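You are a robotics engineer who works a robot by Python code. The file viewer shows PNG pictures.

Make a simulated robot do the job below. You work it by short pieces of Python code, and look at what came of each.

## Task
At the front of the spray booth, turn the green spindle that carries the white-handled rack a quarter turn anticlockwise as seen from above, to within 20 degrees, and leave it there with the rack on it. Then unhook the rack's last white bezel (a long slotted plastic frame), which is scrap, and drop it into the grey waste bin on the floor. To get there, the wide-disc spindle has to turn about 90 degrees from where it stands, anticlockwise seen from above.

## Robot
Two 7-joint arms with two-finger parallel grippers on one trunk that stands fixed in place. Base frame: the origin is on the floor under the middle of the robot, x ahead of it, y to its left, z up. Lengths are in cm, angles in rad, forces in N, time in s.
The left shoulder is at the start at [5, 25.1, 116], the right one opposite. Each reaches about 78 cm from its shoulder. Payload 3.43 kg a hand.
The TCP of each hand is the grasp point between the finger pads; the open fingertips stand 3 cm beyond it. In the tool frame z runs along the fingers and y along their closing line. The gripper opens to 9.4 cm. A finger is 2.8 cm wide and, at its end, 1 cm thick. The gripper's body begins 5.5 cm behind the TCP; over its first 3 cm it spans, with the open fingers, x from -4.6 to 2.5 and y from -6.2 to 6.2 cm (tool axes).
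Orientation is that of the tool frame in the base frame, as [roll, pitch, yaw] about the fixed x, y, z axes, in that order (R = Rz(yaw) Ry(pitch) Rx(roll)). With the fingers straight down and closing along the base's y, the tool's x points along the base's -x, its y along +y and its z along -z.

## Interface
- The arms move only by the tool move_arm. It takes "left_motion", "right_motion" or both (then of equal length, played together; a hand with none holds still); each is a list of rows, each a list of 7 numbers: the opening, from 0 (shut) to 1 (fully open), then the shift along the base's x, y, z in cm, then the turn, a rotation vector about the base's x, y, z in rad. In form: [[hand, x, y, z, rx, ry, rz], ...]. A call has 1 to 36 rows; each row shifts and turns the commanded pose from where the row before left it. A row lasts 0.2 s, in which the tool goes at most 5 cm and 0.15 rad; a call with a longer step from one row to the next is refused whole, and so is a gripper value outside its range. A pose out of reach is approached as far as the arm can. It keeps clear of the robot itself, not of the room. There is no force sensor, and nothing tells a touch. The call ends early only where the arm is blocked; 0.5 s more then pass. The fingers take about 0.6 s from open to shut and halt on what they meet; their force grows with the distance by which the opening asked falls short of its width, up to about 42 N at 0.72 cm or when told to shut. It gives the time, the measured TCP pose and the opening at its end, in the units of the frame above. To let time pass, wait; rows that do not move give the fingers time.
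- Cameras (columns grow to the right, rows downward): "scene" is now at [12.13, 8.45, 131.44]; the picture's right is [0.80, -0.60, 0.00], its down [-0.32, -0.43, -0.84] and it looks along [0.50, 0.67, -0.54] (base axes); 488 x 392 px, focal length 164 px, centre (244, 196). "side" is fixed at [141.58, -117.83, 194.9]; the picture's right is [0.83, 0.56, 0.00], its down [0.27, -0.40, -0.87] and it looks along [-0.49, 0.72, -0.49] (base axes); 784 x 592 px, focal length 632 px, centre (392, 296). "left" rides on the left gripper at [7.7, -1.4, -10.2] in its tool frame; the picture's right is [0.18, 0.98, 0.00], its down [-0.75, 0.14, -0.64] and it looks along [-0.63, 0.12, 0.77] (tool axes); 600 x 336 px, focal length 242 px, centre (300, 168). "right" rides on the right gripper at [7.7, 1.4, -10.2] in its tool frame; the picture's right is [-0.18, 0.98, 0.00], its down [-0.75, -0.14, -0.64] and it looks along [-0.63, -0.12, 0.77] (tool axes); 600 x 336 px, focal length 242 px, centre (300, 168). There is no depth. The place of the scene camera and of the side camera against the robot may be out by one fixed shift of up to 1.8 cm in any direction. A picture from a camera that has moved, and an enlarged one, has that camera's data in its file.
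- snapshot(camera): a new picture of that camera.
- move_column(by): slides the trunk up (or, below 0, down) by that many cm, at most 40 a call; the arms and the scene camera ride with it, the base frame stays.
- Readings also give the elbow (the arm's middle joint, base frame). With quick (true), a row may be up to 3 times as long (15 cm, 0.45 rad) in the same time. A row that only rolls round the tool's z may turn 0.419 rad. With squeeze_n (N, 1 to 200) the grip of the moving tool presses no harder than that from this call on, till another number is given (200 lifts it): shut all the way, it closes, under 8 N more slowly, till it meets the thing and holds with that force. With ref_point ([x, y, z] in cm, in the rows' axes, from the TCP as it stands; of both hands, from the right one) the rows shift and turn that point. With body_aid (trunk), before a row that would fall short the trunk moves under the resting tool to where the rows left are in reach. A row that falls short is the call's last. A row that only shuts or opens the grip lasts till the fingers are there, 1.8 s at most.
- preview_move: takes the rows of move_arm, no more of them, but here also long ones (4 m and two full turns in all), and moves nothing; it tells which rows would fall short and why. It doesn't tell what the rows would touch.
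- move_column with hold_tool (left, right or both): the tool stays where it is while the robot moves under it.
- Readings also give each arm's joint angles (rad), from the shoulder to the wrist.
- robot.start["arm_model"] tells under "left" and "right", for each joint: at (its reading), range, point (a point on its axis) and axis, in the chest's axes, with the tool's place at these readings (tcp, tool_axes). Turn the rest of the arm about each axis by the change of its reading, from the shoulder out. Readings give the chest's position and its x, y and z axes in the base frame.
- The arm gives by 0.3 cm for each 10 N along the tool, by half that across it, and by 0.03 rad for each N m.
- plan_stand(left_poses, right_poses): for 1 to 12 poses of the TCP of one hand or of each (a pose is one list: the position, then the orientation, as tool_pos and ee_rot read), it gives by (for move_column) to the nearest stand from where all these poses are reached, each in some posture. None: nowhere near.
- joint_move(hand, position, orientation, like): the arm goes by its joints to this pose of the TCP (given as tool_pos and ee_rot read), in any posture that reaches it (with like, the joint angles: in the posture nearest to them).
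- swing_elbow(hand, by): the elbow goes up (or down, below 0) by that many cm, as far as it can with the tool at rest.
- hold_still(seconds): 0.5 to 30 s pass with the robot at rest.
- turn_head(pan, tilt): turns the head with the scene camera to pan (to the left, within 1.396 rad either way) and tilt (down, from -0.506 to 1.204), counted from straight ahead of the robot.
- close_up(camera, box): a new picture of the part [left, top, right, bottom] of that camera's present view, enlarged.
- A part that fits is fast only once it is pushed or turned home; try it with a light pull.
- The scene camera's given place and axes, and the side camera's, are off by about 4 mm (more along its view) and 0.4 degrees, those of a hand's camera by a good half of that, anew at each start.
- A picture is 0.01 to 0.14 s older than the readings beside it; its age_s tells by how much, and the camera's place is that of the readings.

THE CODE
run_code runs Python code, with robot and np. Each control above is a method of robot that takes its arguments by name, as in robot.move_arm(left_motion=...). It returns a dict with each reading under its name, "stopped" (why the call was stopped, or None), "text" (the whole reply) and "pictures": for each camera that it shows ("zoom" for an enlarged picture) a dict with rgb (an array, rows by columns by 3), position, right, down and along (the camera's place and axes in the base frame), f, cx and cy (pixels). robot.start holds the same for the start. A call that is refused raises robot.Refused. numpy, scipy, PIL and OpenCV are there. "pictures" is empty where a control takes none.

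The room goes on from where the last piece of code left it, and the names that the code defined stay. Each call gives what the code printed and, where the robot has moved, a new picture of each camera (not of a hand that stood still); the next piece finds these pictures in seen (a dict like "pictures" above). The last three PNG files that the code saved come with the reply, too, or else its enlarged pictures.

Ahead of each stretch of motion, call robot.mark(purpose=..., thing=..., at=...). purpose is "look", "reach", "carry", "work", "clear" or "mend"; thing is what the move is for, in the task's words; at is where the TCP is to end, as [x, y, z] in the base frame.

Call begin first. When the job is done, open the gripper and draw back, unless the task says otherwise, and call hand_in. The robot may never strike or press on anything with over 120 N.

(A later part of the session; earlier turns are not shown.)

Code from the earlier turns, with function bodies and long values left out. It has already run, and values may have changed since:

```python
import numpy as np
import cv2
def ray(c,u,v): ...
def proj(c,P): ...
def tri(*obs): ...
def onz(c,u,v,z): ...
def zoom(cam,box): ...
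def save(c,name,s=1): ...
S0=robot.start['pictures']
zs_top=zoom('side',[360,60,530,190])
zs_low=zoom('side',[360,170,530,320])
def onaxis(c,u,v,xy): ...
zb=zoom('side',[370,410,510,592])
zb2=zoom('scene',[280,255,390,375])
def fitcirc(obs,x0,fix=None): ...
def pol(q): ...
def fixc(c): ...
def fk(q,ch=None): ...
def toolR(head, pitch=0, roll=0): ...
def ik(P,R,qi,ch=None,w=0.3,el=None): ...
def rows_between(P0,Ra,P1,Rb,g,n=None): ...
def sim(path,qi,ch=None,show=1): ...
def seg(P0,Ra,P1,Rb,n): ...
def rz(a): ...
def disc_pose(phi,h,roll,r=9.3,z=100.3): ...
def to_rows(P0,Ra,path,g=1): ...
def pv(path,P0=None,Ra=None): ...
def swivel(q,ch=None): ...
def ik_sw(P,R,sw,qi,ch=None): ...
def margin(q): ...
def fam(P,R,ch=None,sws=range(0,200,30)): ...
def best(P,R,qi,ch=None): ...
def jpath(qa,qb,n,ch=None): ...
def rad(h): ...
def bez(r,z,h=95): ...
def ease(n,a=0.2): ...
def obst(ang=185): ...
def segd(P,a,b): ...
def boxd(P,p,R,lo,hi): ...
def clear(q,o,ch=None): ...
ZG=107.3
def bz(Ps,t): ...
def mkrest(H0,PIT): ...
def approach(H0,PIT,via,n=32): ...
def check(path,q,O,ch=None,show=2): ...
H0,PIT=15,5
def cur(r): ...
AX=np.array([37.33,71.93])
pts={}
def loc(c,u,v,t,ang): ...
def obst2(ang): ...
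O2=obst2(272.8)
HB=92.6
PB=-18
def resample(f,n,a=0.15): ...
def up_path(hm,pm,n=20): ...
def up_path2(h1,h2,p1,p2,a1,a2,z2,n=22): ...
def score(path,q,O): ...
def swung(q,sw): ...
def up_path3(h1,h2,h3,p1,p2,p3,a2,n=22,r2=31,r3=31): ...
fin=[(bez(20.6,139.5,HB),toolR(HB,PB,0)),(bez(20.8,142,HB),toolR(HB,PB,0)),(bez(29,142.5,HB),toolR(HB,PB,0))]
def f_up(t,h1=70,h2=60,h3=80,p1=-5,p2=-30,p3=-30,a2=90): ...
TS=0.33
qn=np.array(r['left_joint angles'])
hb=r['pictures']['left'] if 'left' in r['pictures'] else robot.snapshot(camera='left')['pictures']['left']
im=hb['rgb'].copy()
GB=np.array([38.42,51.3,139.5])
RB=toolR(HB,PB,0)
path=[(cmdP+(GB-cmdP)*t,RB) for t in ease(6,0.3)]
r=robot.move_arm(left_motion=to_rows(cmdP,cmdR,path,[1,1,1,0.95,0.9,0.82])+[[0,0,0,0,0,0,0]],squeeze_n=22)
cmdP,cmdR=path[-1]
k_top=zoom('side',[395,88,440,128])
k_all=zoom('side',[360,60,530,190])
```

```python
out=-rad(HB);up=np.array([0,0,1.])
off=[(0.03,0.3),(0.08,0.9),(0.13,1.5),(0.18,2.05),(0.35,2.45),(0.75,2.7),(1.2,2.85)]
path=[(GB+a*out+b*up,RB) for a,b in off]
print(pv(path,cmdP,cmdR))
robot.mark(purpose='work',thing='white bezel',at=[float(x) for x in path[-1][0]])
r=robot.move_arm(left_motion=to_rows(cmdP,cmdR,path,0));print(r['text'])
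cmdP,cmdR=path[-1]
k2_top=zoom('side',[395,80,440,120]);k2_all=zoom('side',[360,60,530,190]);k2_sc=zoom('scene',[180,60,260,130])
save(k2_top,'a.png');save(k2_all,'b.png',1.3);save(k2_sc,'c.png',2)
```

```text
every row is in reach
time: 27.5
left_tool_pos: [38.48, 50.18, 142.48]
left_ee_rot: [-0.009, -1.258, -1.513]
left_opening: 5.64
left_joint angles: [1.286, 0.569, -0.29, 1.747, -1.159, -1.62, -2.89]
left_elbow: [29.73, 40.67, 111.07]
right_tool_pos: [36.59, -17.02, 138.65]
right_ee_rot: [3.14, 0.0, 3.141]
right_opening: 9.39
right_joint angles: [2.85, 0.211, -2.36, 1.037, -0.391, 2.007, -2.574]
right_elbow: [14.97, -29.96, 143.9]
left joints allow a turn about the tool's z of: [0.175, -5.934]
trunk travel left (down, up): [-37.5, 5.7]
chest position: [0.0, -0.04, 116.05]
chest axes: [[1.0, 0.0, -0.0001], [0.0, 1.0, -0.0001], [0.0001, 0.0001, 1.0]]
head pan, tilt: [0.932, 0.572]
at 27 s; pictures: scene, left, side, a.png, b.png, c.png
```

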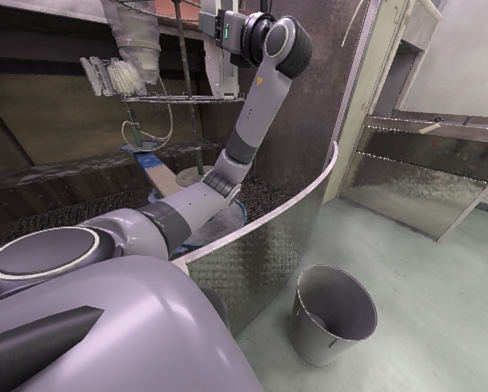

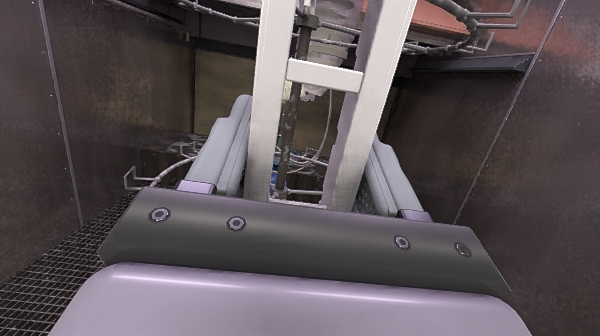

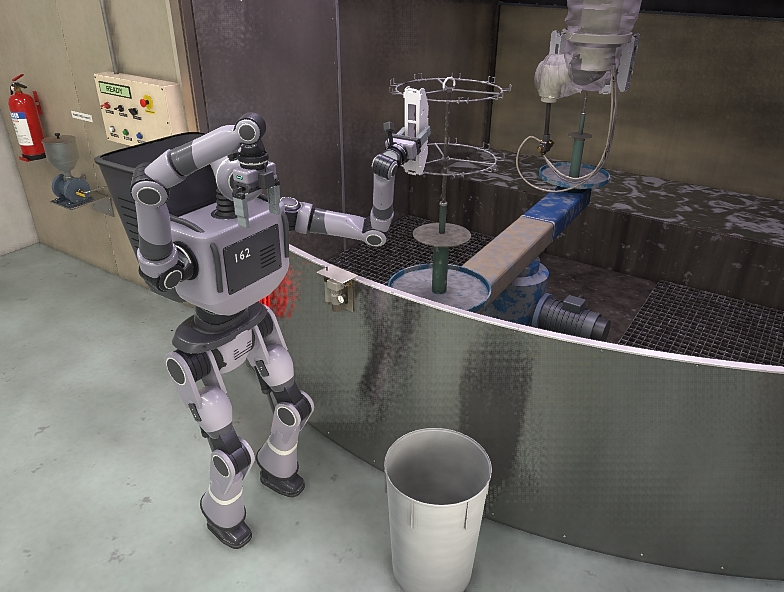

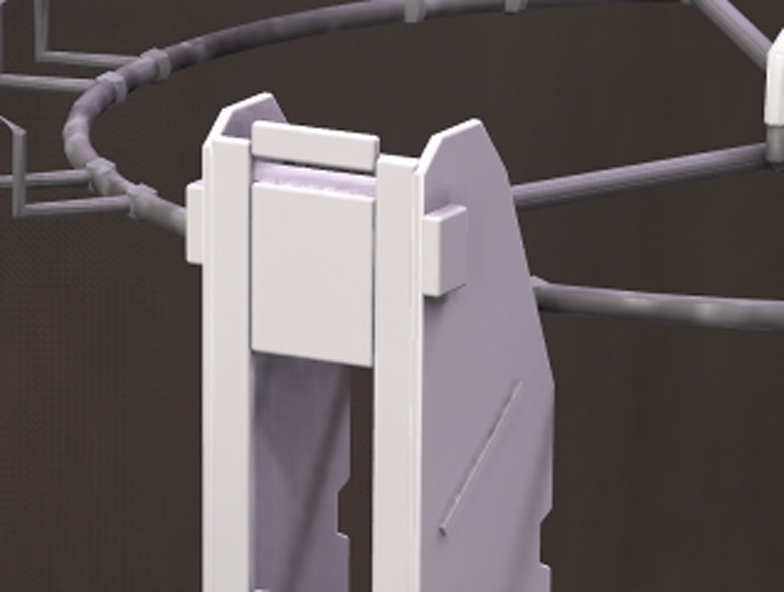

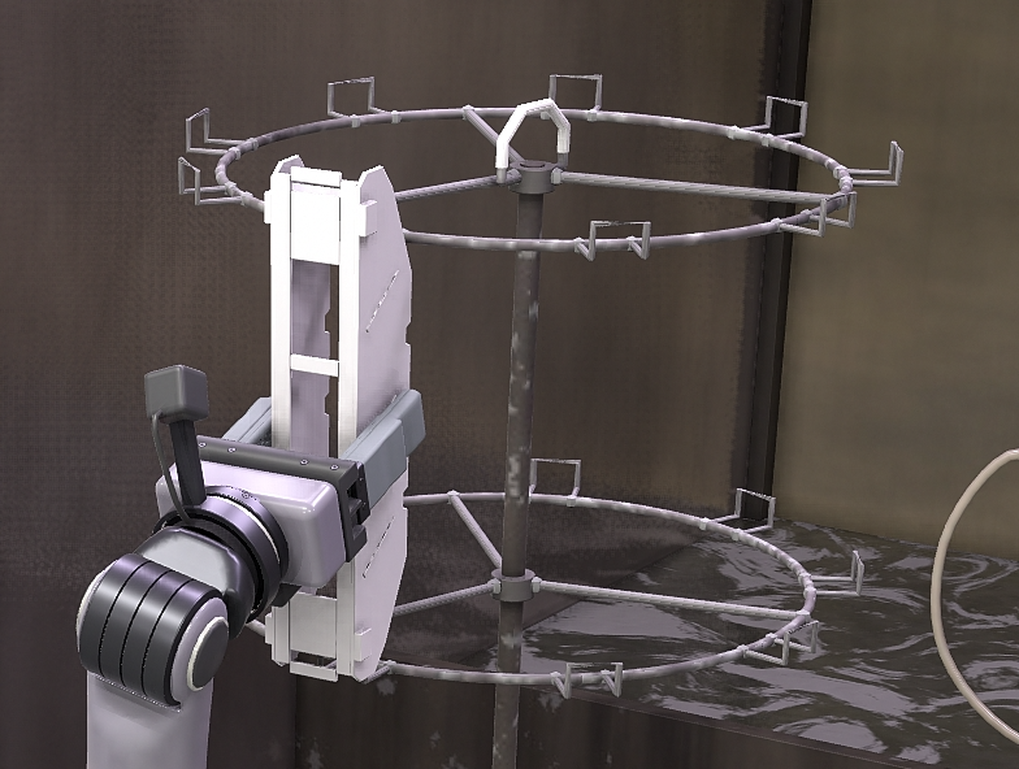

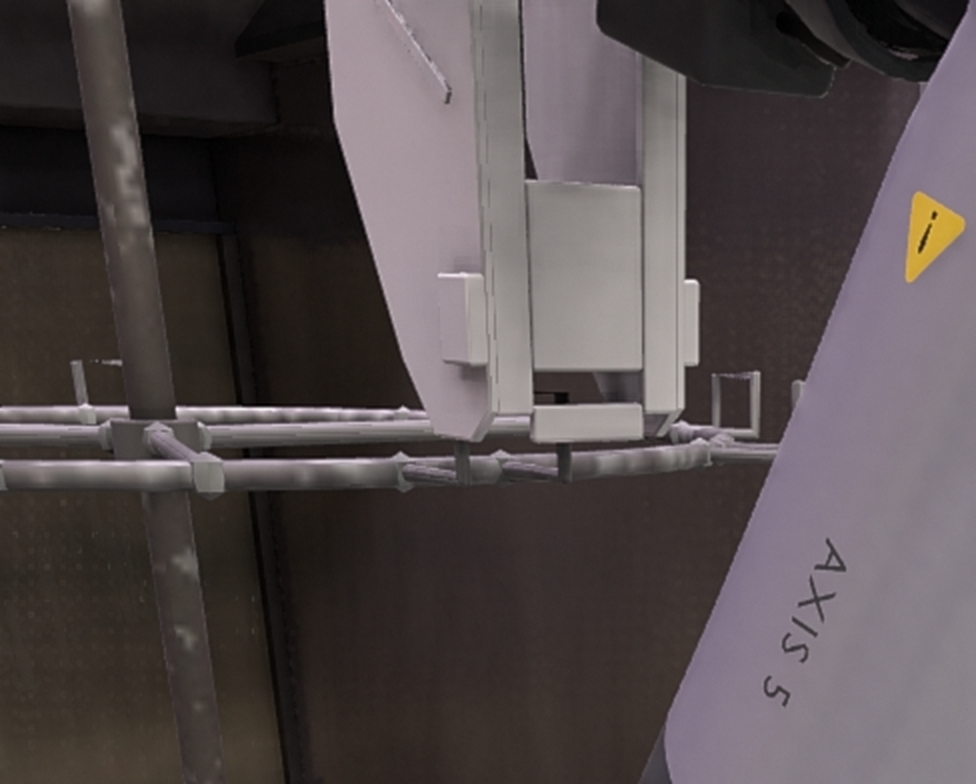

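```python
binfit,e=fitcirc([(fixc(zb),[(211,175),(560,193),(380,59),(390,311),(300,294),(483,297),(250,100),(515,105)]),
 (fixc(zb2),[(u/1.5,v/1.5) for u,v in [(182,150),(295,42),(577,315),(470,423),(380,406),(203,240),(450,105)]]),
 (S0['left'],[(212,62),(307,65),(262,113),(255,16)])],[70,14,50,17]);print(binfit,e)
chest=np.array(r['chest position']);qn=np.array(r['left_joint angles'])
BZ=np.array([RB.T@(a*rad(HB)+b*rad(HB+90)+c*up) for a in (-2.2,3.9) for b in (-3,3) for c in np.linspace(-12.9,14.4,15)])
DROP=np.array([binfit[0]+0.5,binfit[1],85.]);HD=-5;PD=10
P0=cmdP.copy()
def f_c(t):
    P=bz([P0,P0+9*out+[0,0,0.5],P0+13*out+[2,0,0],[62,26,130],[DROP[0],DROP[1]+2,105],DROP],t)
    h=bz([[HB],[HB],[HB-8],[20],[0],[HD]],t)[0];pt=bz([[PB],[PB],[PB],[PB+3],[0],[PD]],t)[0]
    return P,toolR(h,pt,0)
path=resample(f_c,27,0.3)
rows=to_rows(cmdP,cmdR,path,0)
print(np.max([np.linalg.norm(x[1:4]) for x in rows]),np.max([np.linalg.norm(x[4:]) for x in rows]))
print(pv(path,cmdP,cmdR))
O3={k:v for k,v in O2.items() if k!='bezel'}
O3['bin']=np.array([[*(binfit[:2]+binfit[3]*rad(a)[:2]),binfit[2]] for a in range(0,360,5)])
q=check(path,qn.copy(),O3)
for P,R in path[:10]:
    B=P+BZ@R.T;print(P,'min r of bezel %.1f'%np.linalg.norm(B[:,:2]-AX,axis=1).min(),'lateral %.2f'%((P-P0)@rad(HB+90)))
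for d in (0,10,18,24): print(d,clear(q,O3,chest-[0,0,d]),fk(q,chest-[0,0,d])[2][3])
B=DROP+BZ@path[-1][1].T;print(B.min(0),B.max(0))
```

```text
[71.43 14.71 49.44 17.02] [ 0.16 -0.14  0.18 -0.04  0.37  0.21  0.18  0.15 -0.11  0.1  -0.04 -0.26 -0.23 -0.08 -0.34  0.07  0.   -0.04 -0.15]
3.9461112340142295 0.11838951352736589
every row is in reach
1 [ 39.  49. 142.] [ 1.29  0.54 -0.31  1.76 -1.18 -1.64 -2.9 ] [ 30.  40. 111.] [7.7, 17.0, 19.4, 15.8, 61.8] 0.00
3 [ 40.  44. 142.] [ 1.31  0.46 -0.38  1.78 -1.23 -1.69 -2.93] [ 32.  38. 111.] [9.1, 19.0, 23.2, 16.1, 61.0] 0.00
5 [ 43.  39. 140.] [ 1.28  0.34 -0.43  1.8  -1.19 -1.72 -2.88] [ 33.  34. 110.] [11.7, 21.4, 27.0, 15.6, 58.8] 0.00
7 [ 47.  35. 137.] [ 1.19  0.26 -0.45  1.83 -1.09 -1.68 -2.77] [ 33.  32. 107.] [12.3, 23.1, 30.5, 14.0, 55.9] 0.00
9 [ 52.  32. 132.] [ 1.08  0.21 -0.46  1.85 -0.97 -1.59 -2.64] [ 32.  30. 104.] [15.3, 24.1, 33.8, 11.8, 53.1] 0.00
11 [ 56.  28. 127.] [ 0.96  0.19 -0.46  1.83 -0.84 -1.44 -2.5 ] [ 30.  30. 101.] [20.4, 24.8, 34.6, 9.0, 50.8] 0.00
13 [ 61.  25. 121.] [ 0.85  0.19 -0.48  1.78 -0.72 -1.26 -2.38] [28. 30. 98.] [26.2, 25.1, 34.9, 6.4, 49.5] 0.00
15 [ 64.  22. 115.] [ 0.78  0.21 -0.5   1.67 -0.63 -1.05 -2.28] [27. 30. 96.] [29.4, 25.3, 35.1, 4.3, 48.8] 0.00
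17 [ 67.  20. 108.] [ 0.73  0.21 -0.53  1.52 -0.58 -0.84 -2.2 ] [26. 30. 95.] [29.8, 25.7, 35.5, 3.1, 48.5] 0.00
19 [ 70.  18. 101.] [ 0.71  0.18 -0.56  1.31 -0.59 -0.63 -2.12] [26. 29. 95.] [30.2, 26.7, 36.4, 3.0, 45.2] 0.00
21 [71. 16. 94.] [ 0.71  0.12 -0.56  1.08 -0.69 -0.43 -2.02] [26. 28. 95.] [30.7, 28.4, 38.1, 3.9, 40.1] 0.00
23 [72. 15. 88.] [ 0.71  0.04 -0.48  0.86 -0.91 -0.28 -1.86] [26. 25. 95.] [31.1, 30.5, 40.3, 5.6, 35.7] 0.00
25 [72. 15. 85.] [ 0.73 -0.02 -0.41  0.72 -1.22 -0.2  -1.62] [26. 24. 95.] [31.3, 31.9, 41.6, 6.9, 33.2] 0.00
[ 38.49  49.72 142.37] min r of bezel 18.6 lateral -0.00
[ 38.57  48.59 142.42] min r of bezel 19.7 lateral -0.03
[ 38.83  46.77 142.43] min r of bezel 21.4 lateral -0.20
[ 39.52  44.41 142.21] min r of bezel 23.6 lateral -0.79
[ 40.91  41.83 141.49] min r of bezel 25.9 lateral -2.05
[ 42.84  39.4  140.22] min r of bezel 28.2 lateral -3.88
[ 44.98  37.26 138.6 ] min r of bezel 30.3 lateral -5.92
[ 47.23  35.28 136.7 ] min r of bezel 32.6 lateral -8.07
[ 49.51  33.44 134.57] min r of bezel 35.0 lateral -10.27
[ 51.81  31.66 132.22] min r of bezel 37.7 lateral -12.48
0 {'rings': 31.3, 'disc': 31.9, 'shaft': 41.7, 'wall': 7.1, 'bin': 32.9} [26.21 23.64 95.12]
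10 {'rings': 35.9, 'disc': 34.0, 'shaft': 43.6, 'wall': 3.6, 'bin': 22.9} [26.21 23.64 85.12]
18 {'rings': 40.6, 'disc': 36.3, 'shaft': 45.7, 'wall': 3.0, 'bin': 14.9} [26.21 23.64 77.12]
24 {'rings': 44.7, 'disc': 38.4, 'shaft': 47.7, 'wall': 2.7, 'bin': 8.9} [26.21 23.64 71.12]
[63.7  10.83 71.78] [82.36 18.39 98.75]
at 27 s; pictures: scene, side
```

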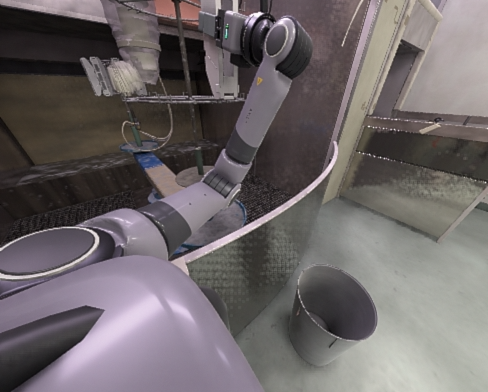

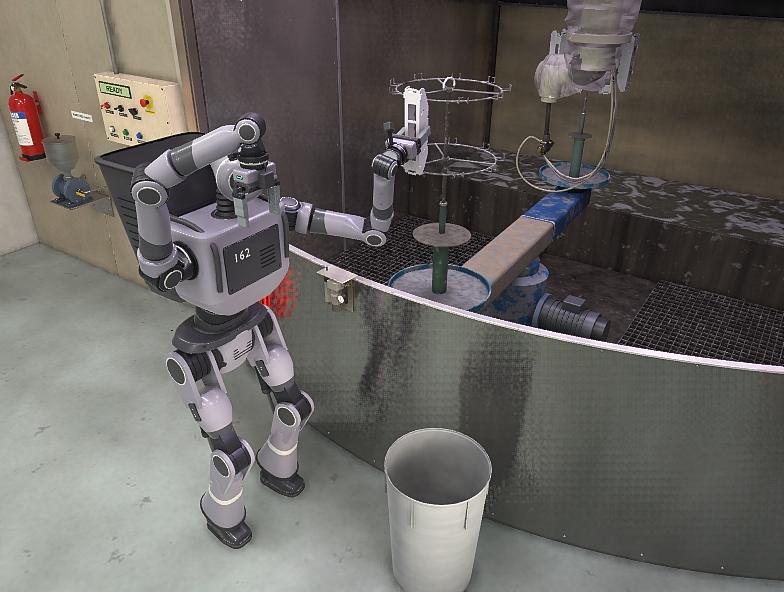

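```python
robot.mark(purpose='carry',thing='white bezel',at=[float(DROP[0]),float(DROP[1]),63.0])
r=robot.move_arm(left_motion=rows);print(r['text'])
cmdP,cmdR=path[-1]
m_all=zoom('side',[360,60,530,190]);m2=zoom('side',[240,200,560,500])
save(m_all,'a.png',1.3);save(m2,'b.png',1.3)
```

```text
time: 33.3
left_tool_pos: [71.99, 14.67, 85.1]
left_ee_rot: [-3.11, -1.398, -0.117]
left_opening: 5.64
left_joint angles: [0.733, -0.014, -0.431, 0.71, -1.244, -0.204, -1.59]
left_elbow: [26.28, 23.76, 95.04]
right_tool_pos: [36.59, -17.03, 138.64]
right_ee_rot: [3.14, 0.0, 3.141]
right_opening: 9.39
right_joint angles: [2.848, 0.209, -2.36, 1.03, -0.391, 2.011, -2.576]
right_elbow: [14.5, -29.94, 143.4]
left joints allow a turn about the tool's z of: [2.443, -6.283]
trunk travel left (down, up): [-37.5, 5.7]
chest position: [-0.08, -0.04, 115.96]
chest axes: [[1.0, 0.0, -0.0001], [0.0, 1.0, -0.0001], [0.0001, 0.0001, 1.0]]
head pan, tilt: [0.932, 0.572]
at 33 s; pictures: scene, left, side, a.png, b.png
```

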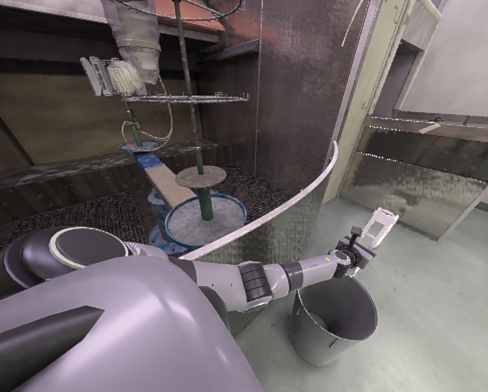

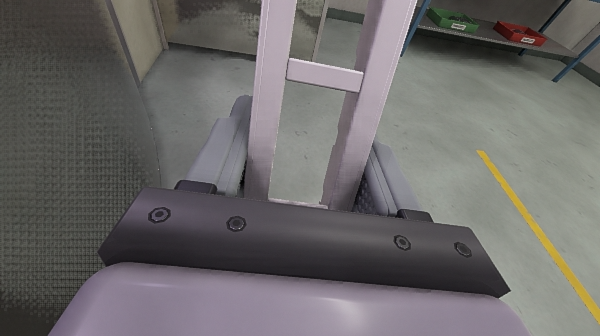

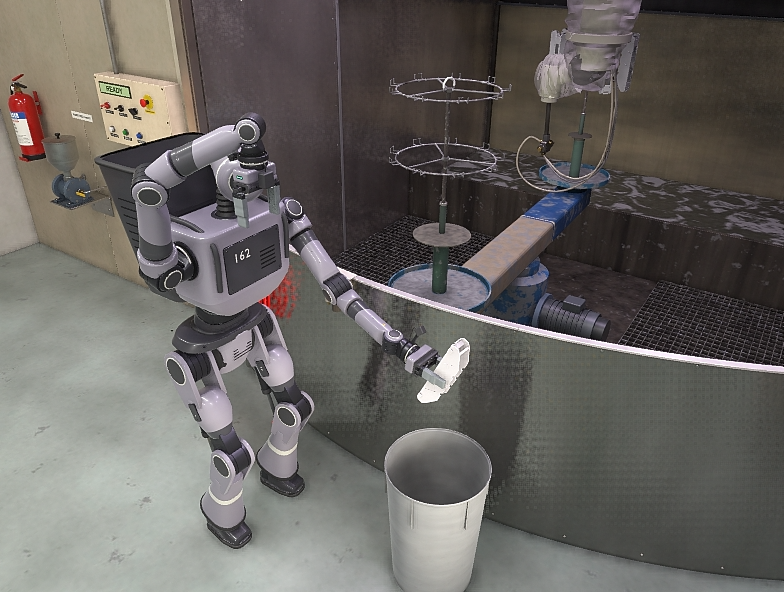

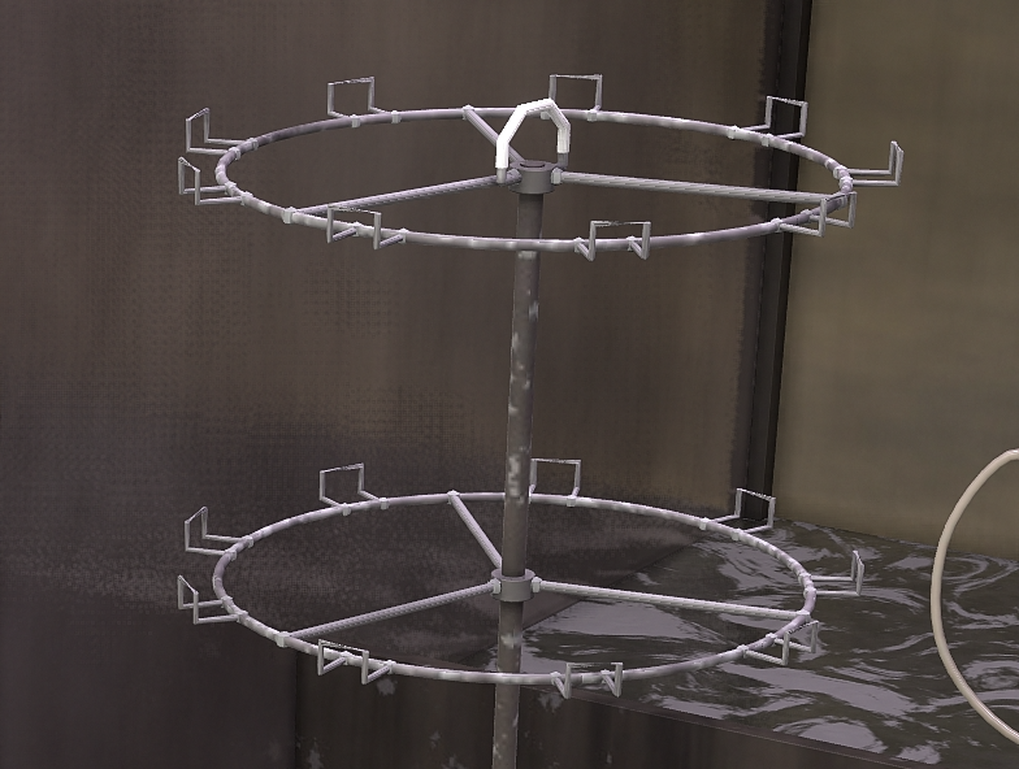

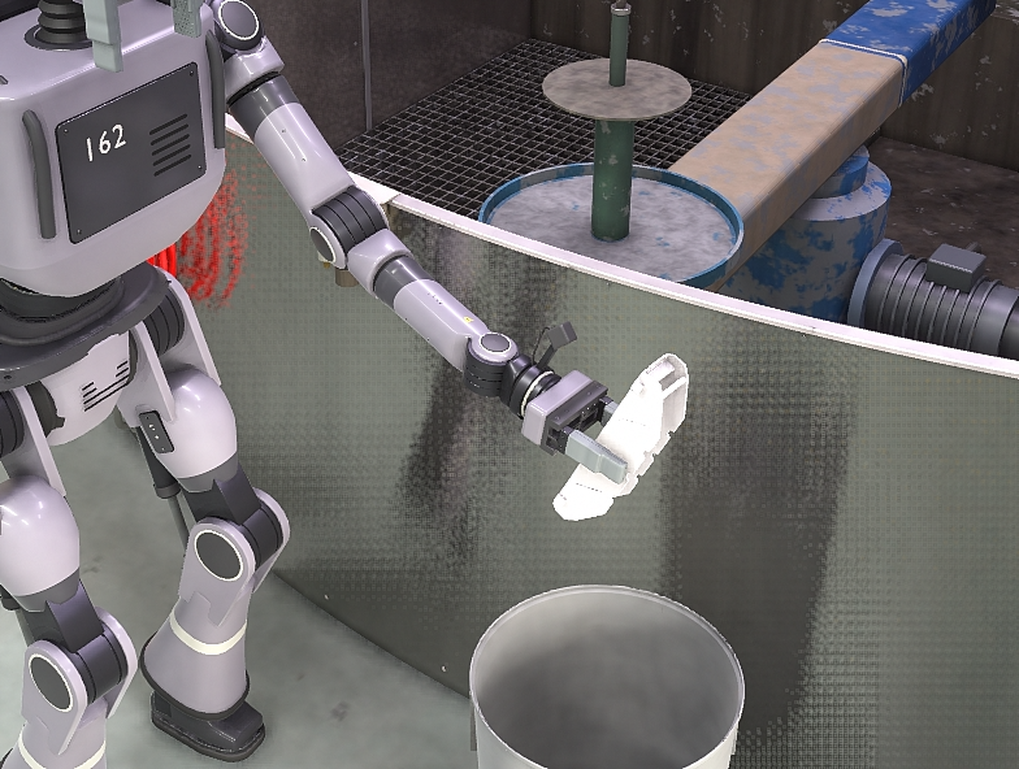

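```python
robot.mark(purpose='carry',thing='white bezel',at=[float(DROP[0]),float(DROP[1]),61.0])
r=robot.move_column(by=-24);print(r['text'])
m3=zoom('side',[280,300,560,592]);save(m3,'a.png',1.3)
```

```text
time: 36.6
left_tool_pos: [72.04, 14.79, 61.1]
left_ee_rot: [-3.096, -1.4, -0.131]
left_opening: 5.64
left_joint angles: [0.731, -0.026, -0.4, 0.695, -1.319, -0.192, -1.55]
left_elbow: [26.23, 23.81, 71.11]
right_tool_pos: [36.5, -17.08, 114.71]
right_ee_rot: [3.138, 0.001, 3.141]
right_opening: 9.39
right_joint angles: [2.852, 0.215, -2.358, 1.044, -0.391, 2.004, -2.573]
right_elbow: [14.82, -30.0, 120.0]
trunk travel left (down, up): [-13.5, 29.7]
chest position: [-0.01, -0.06, 92.22]
chest axes: [[1.0, 0.0, 0.0001], [0.0, 1.0, 0.0001], [-0.0001, -0.0001, 1.0]]
head pan, tilt: [0.932, 0.572]
at 37 s; pictures: scene, right, left, side, a.png
```

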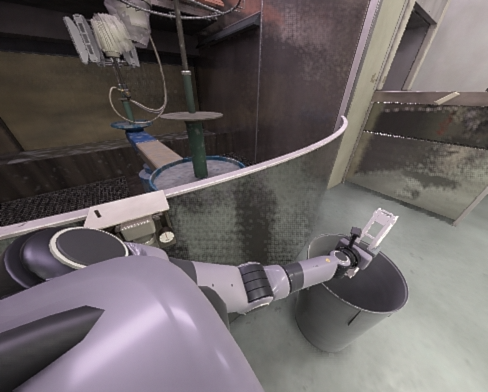

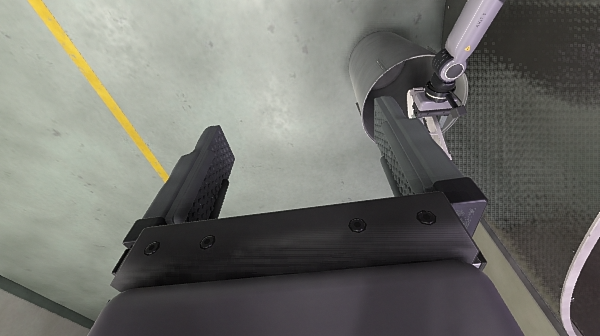

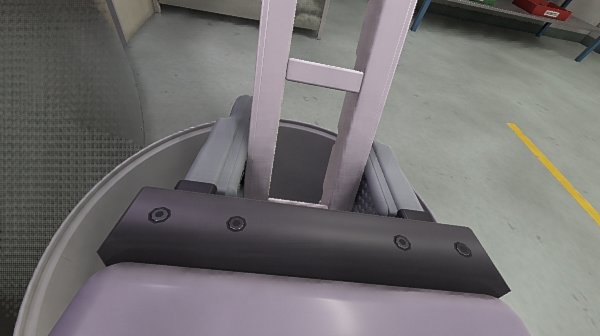

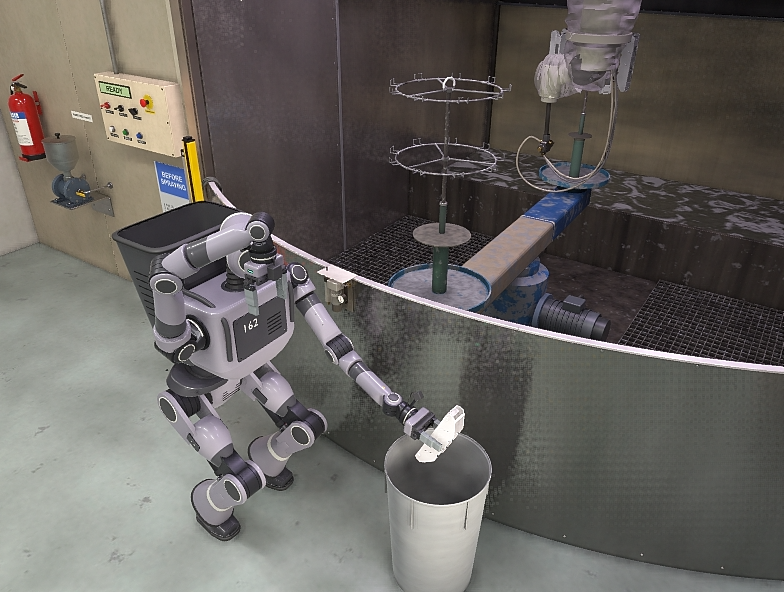

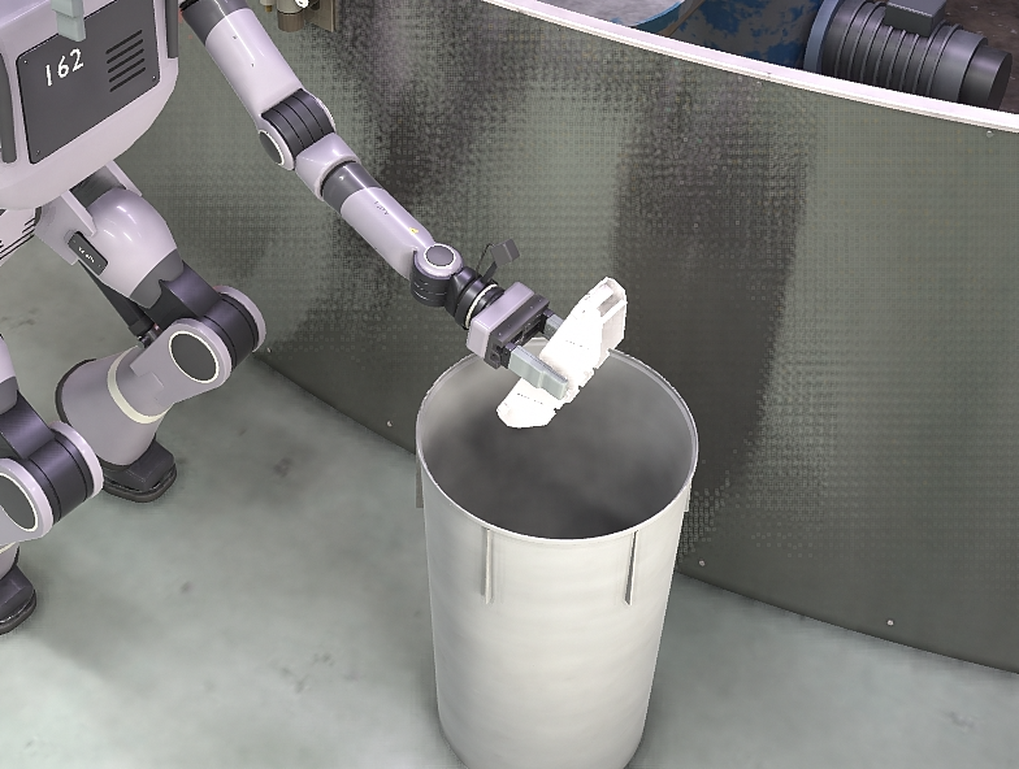

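```python
robot.mark(purpose='clear',thing='white bezel',at=[72.0,14.8,61.1])
r=robot.move_arm(left_motion=[[1,0,0,0,0,0,0]]);print(r['text'])
```

```text
time: 37.4
left_tool_pos: [72.07, 14.79, 61.12]
left_ee_rot: [-3.14, -1.396, -0.088]
left_opening: 9.4
left_joint angles: [0.731, -0.026, -0.396, 0.698, -1.281, -0.188, -1.583]
left_elbow: [26.23, 23.81, 71.11]
right_tool_pos: [36.51, -17.08, 114.67]
right_ee_rot: [3.14, 0.0, 3.141]
right_opening: 9.39
right_joint angles: [2.852, 0.216, -2.36, 1.047, -0.391, 2.002, -2.573]
right_elbow: [14.82, -30.0, 120.0]
left joints allow a turn about the tool's z of: [2.443, -6.109]
trunk travel left (down, up): [-13.5, 29.7]
chest position: [-0.0, -0.06, 92.22]
chest axes: [[1.0, 0.0, 0.0], [0.0, 1.0, 0.0], [0.0, 0.0, 1.0]]
head pan, tilt: [0.932, 0.572]
at 38 s; pictures: scene, left, side
```

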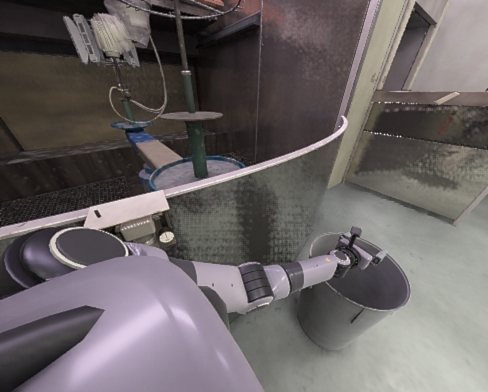

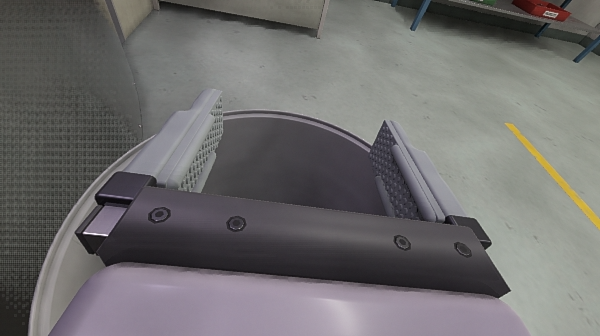

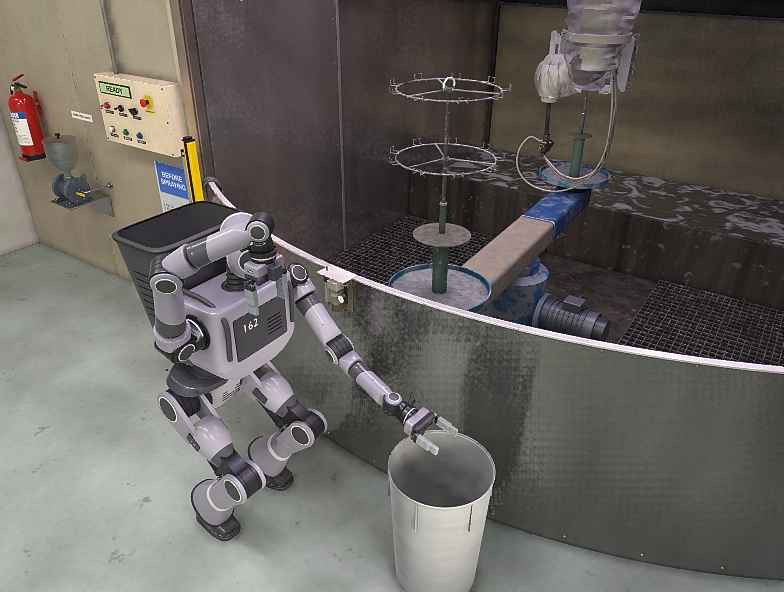

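```python
robot.mark(purpose='clear',thing='grey waste bin',at=[72.0,14.8,85.0])
r=robot.move_column(by=24);print(r['text'])
e1=zoom('right',[325,5,455,135]);e2=zoom('side',[370,410,510,592]);e3=zoom('scene',[280,255,390,375])
save(e1,'a.png',2);save(np.hstack([zb['rgb'],e2['rgb']]),'b.png');save(np.hstack([zb2['rgb'],e3['rgb']]),'c.png',1.5)
```

```text
time: 41.1
left_tool_pos: [71.93, 14.81, 85.14]
left_ee_rot: [3.14, -1.395, -0.081]
left_opening: 9.4
left_joint angles: [0.728, -0.019, -0.407, 0.719, -1.201, -0.195, -1.651]
left_elbow: [26.15, 23.79, 94.42]
right_tool_pos: [36.61, -17.12, 138.65]
right_ee_rot: [3.14, 0.0, 3.141]
right_opening: 9.39
right_joint angles: [2.848, 0.208, -2.36, 1.023, -0.391, 2.018, -2.578]
right_elbow: [15.1, -30.19, 143.72]
trunk travel left (down, up): [-37.5, 5.7]
chest position: [0.04, -0.04, 115.78]
chest axes: [[1.0, 0.0, -0.0002], [0.0, 1.0, 0.0], [0.0002, 0.0, 1.0]]
head pan, tilt: [0.932, 0.572]
at 41 s; pictures: scene, right, left, side, a.png, b.png, c.png
```

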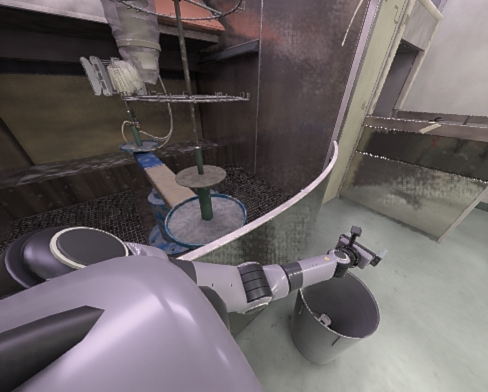

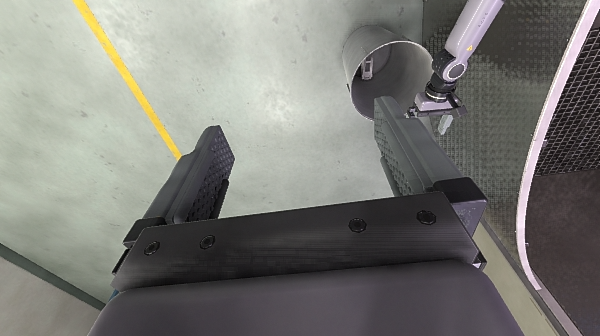

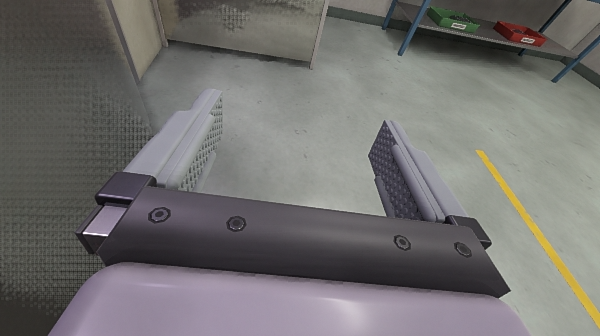

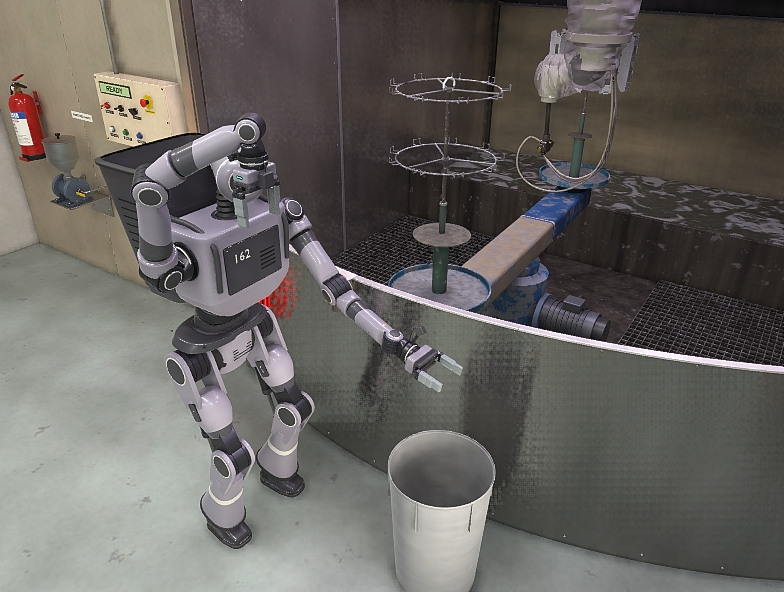

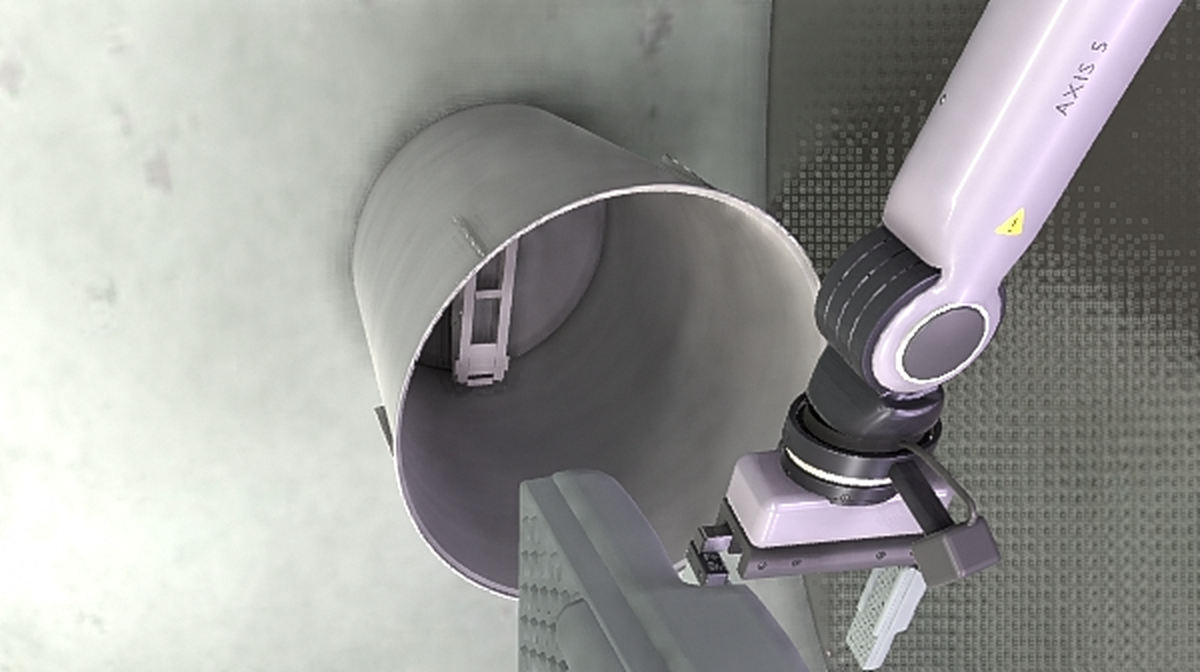

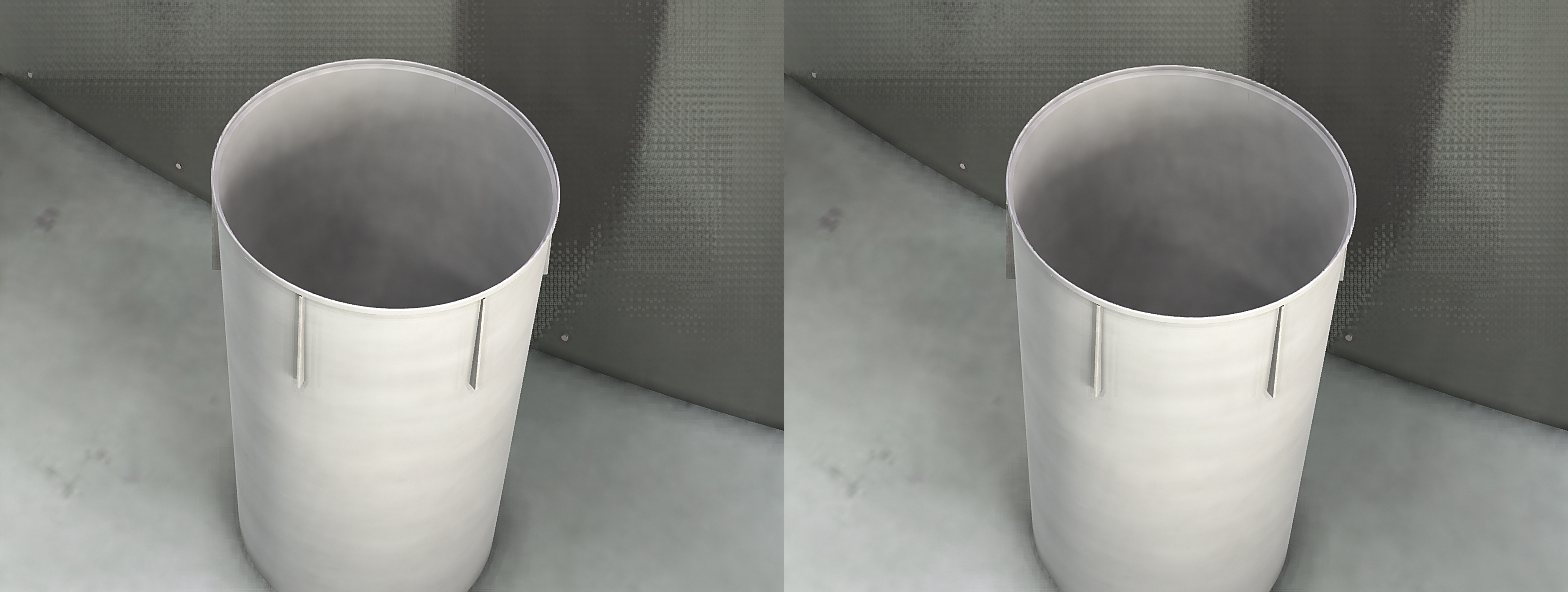

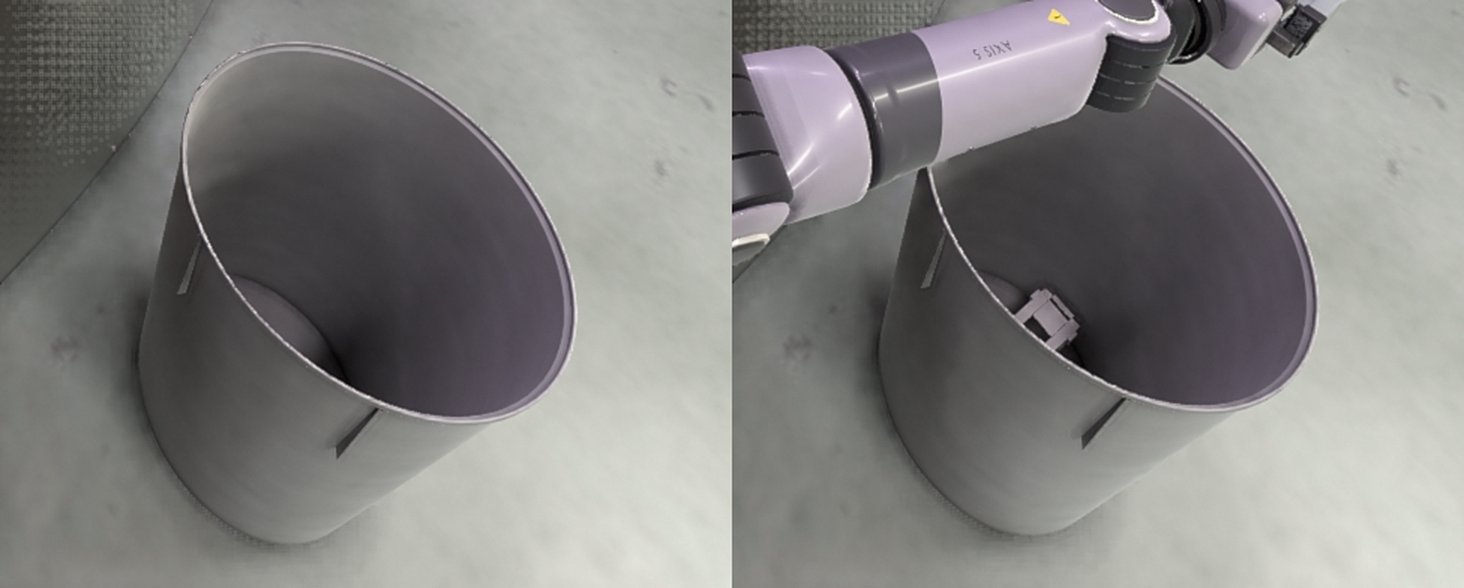

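```python
print('bin now',fitcirc([(fixc(e2),[(1006-784,183),(1356-784,201),(1172-784,65),(1186-784,320),(1099-784,304),(1283-784,305)])],[72,14,49.44,17],{2:49.44})[0])
print('bin was',fitcirc([(fixc(zb),[(211,175),(560,193),(380,59),(390,311),(300,294),(483,297)])],[72,14,49.44,17],{2:49.44})[0])
f_top=zoom('side',[360,60,530,190]);f_low=zoom('side',[360,170,530,320])
def angs(c,ptsl,z):
    Q=np.array([onz(fixc(c),u,v,z) for u,v in ptsl]);cc=Q.mean(0)
    return np.degrees(np.arctan2(*(Q-cc)[:,1::-1].T))%360
a0=angs(zs_top,[(613,434),(247,398),(320,514)],128.9);a1=angs(f_top,[(454/1.3,495/1.3),(284/1.3,639/1.3),(806/1.3,616/1.3)],128.9)
print(a0,a1,(a1-a0)%360)
def polar(c):
    th=np.radians(np.arange(360));rr=np.linspace(3,10,30)
    P=np.stack([AX[0]+np.outer(rr,np.cos(th)),AX[1]+np.outer(rr,np.sin(th)),np.full((30,360),100.55)],-1)
    uv=proj(fixc(c),P.reshape(-1,3)).reshape(30,360,2).astype('float32')
    g=cv2.remap(c['rgb'][...,0].astype('float32'),uv[...,0],uv[...,1],cv2.INTER_LINEAR)
    m=np.ones_like(g);m[:,95:145]=0
    g=(g-(g*m).sum()/m.sum())*m;return g
A,B=polar(zs_low),polar(f_low)
cs=[(np.roll(A,k,1)*B).sum()/np.sqrt((A*A).sum()*(B*B).sum()) for k in range(360)]
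print('disc turn',int(np.argmax(cs)),max(cs))
save(np.hstack([zs_low['rgb'],f_low['rgb']]),'a.png')
```

```text
bin now [72.77 14.36 49.44 17.16]
bin was [71.32 14.61 49.44 17.14]
[ 44.56 163.52 282.44] [131.67 253.05  10.86] [87.12 89.53 88.42]
disc turn 88 0.48200837
at 41 s; pictures: a.png
```

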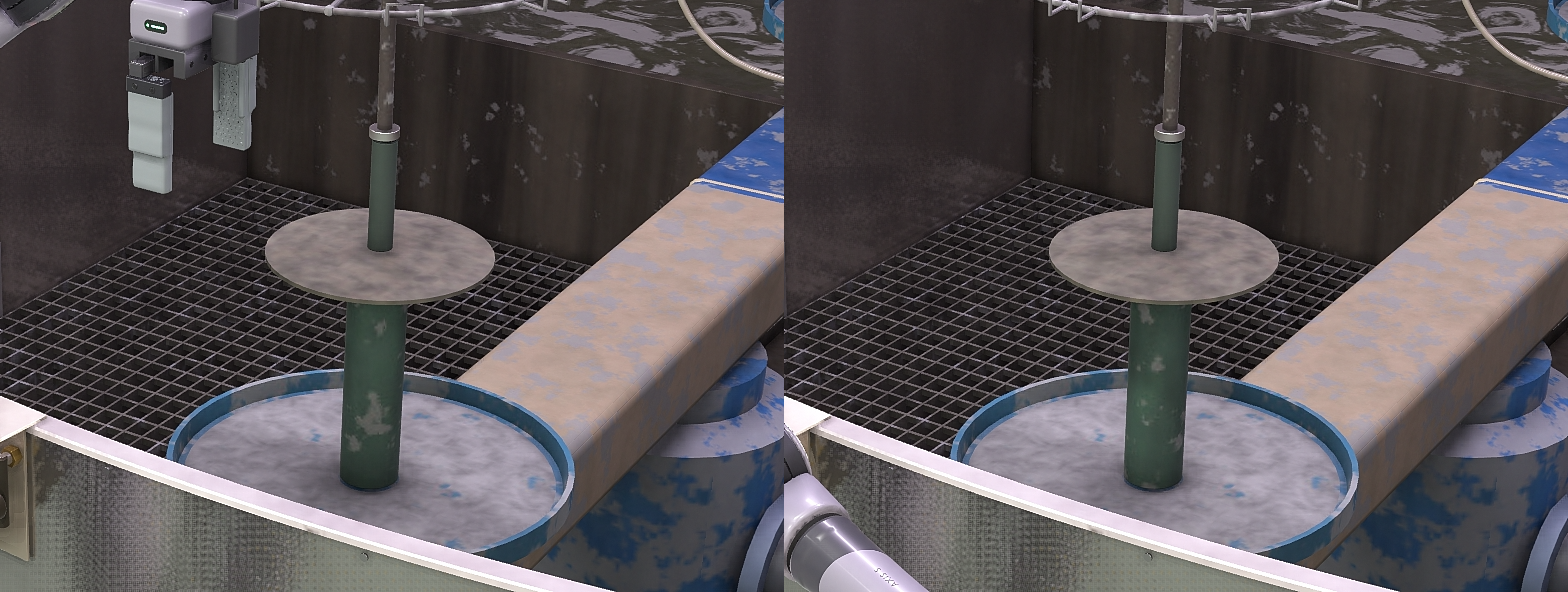

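Request:
hand_in()

```text
Handed in.
```

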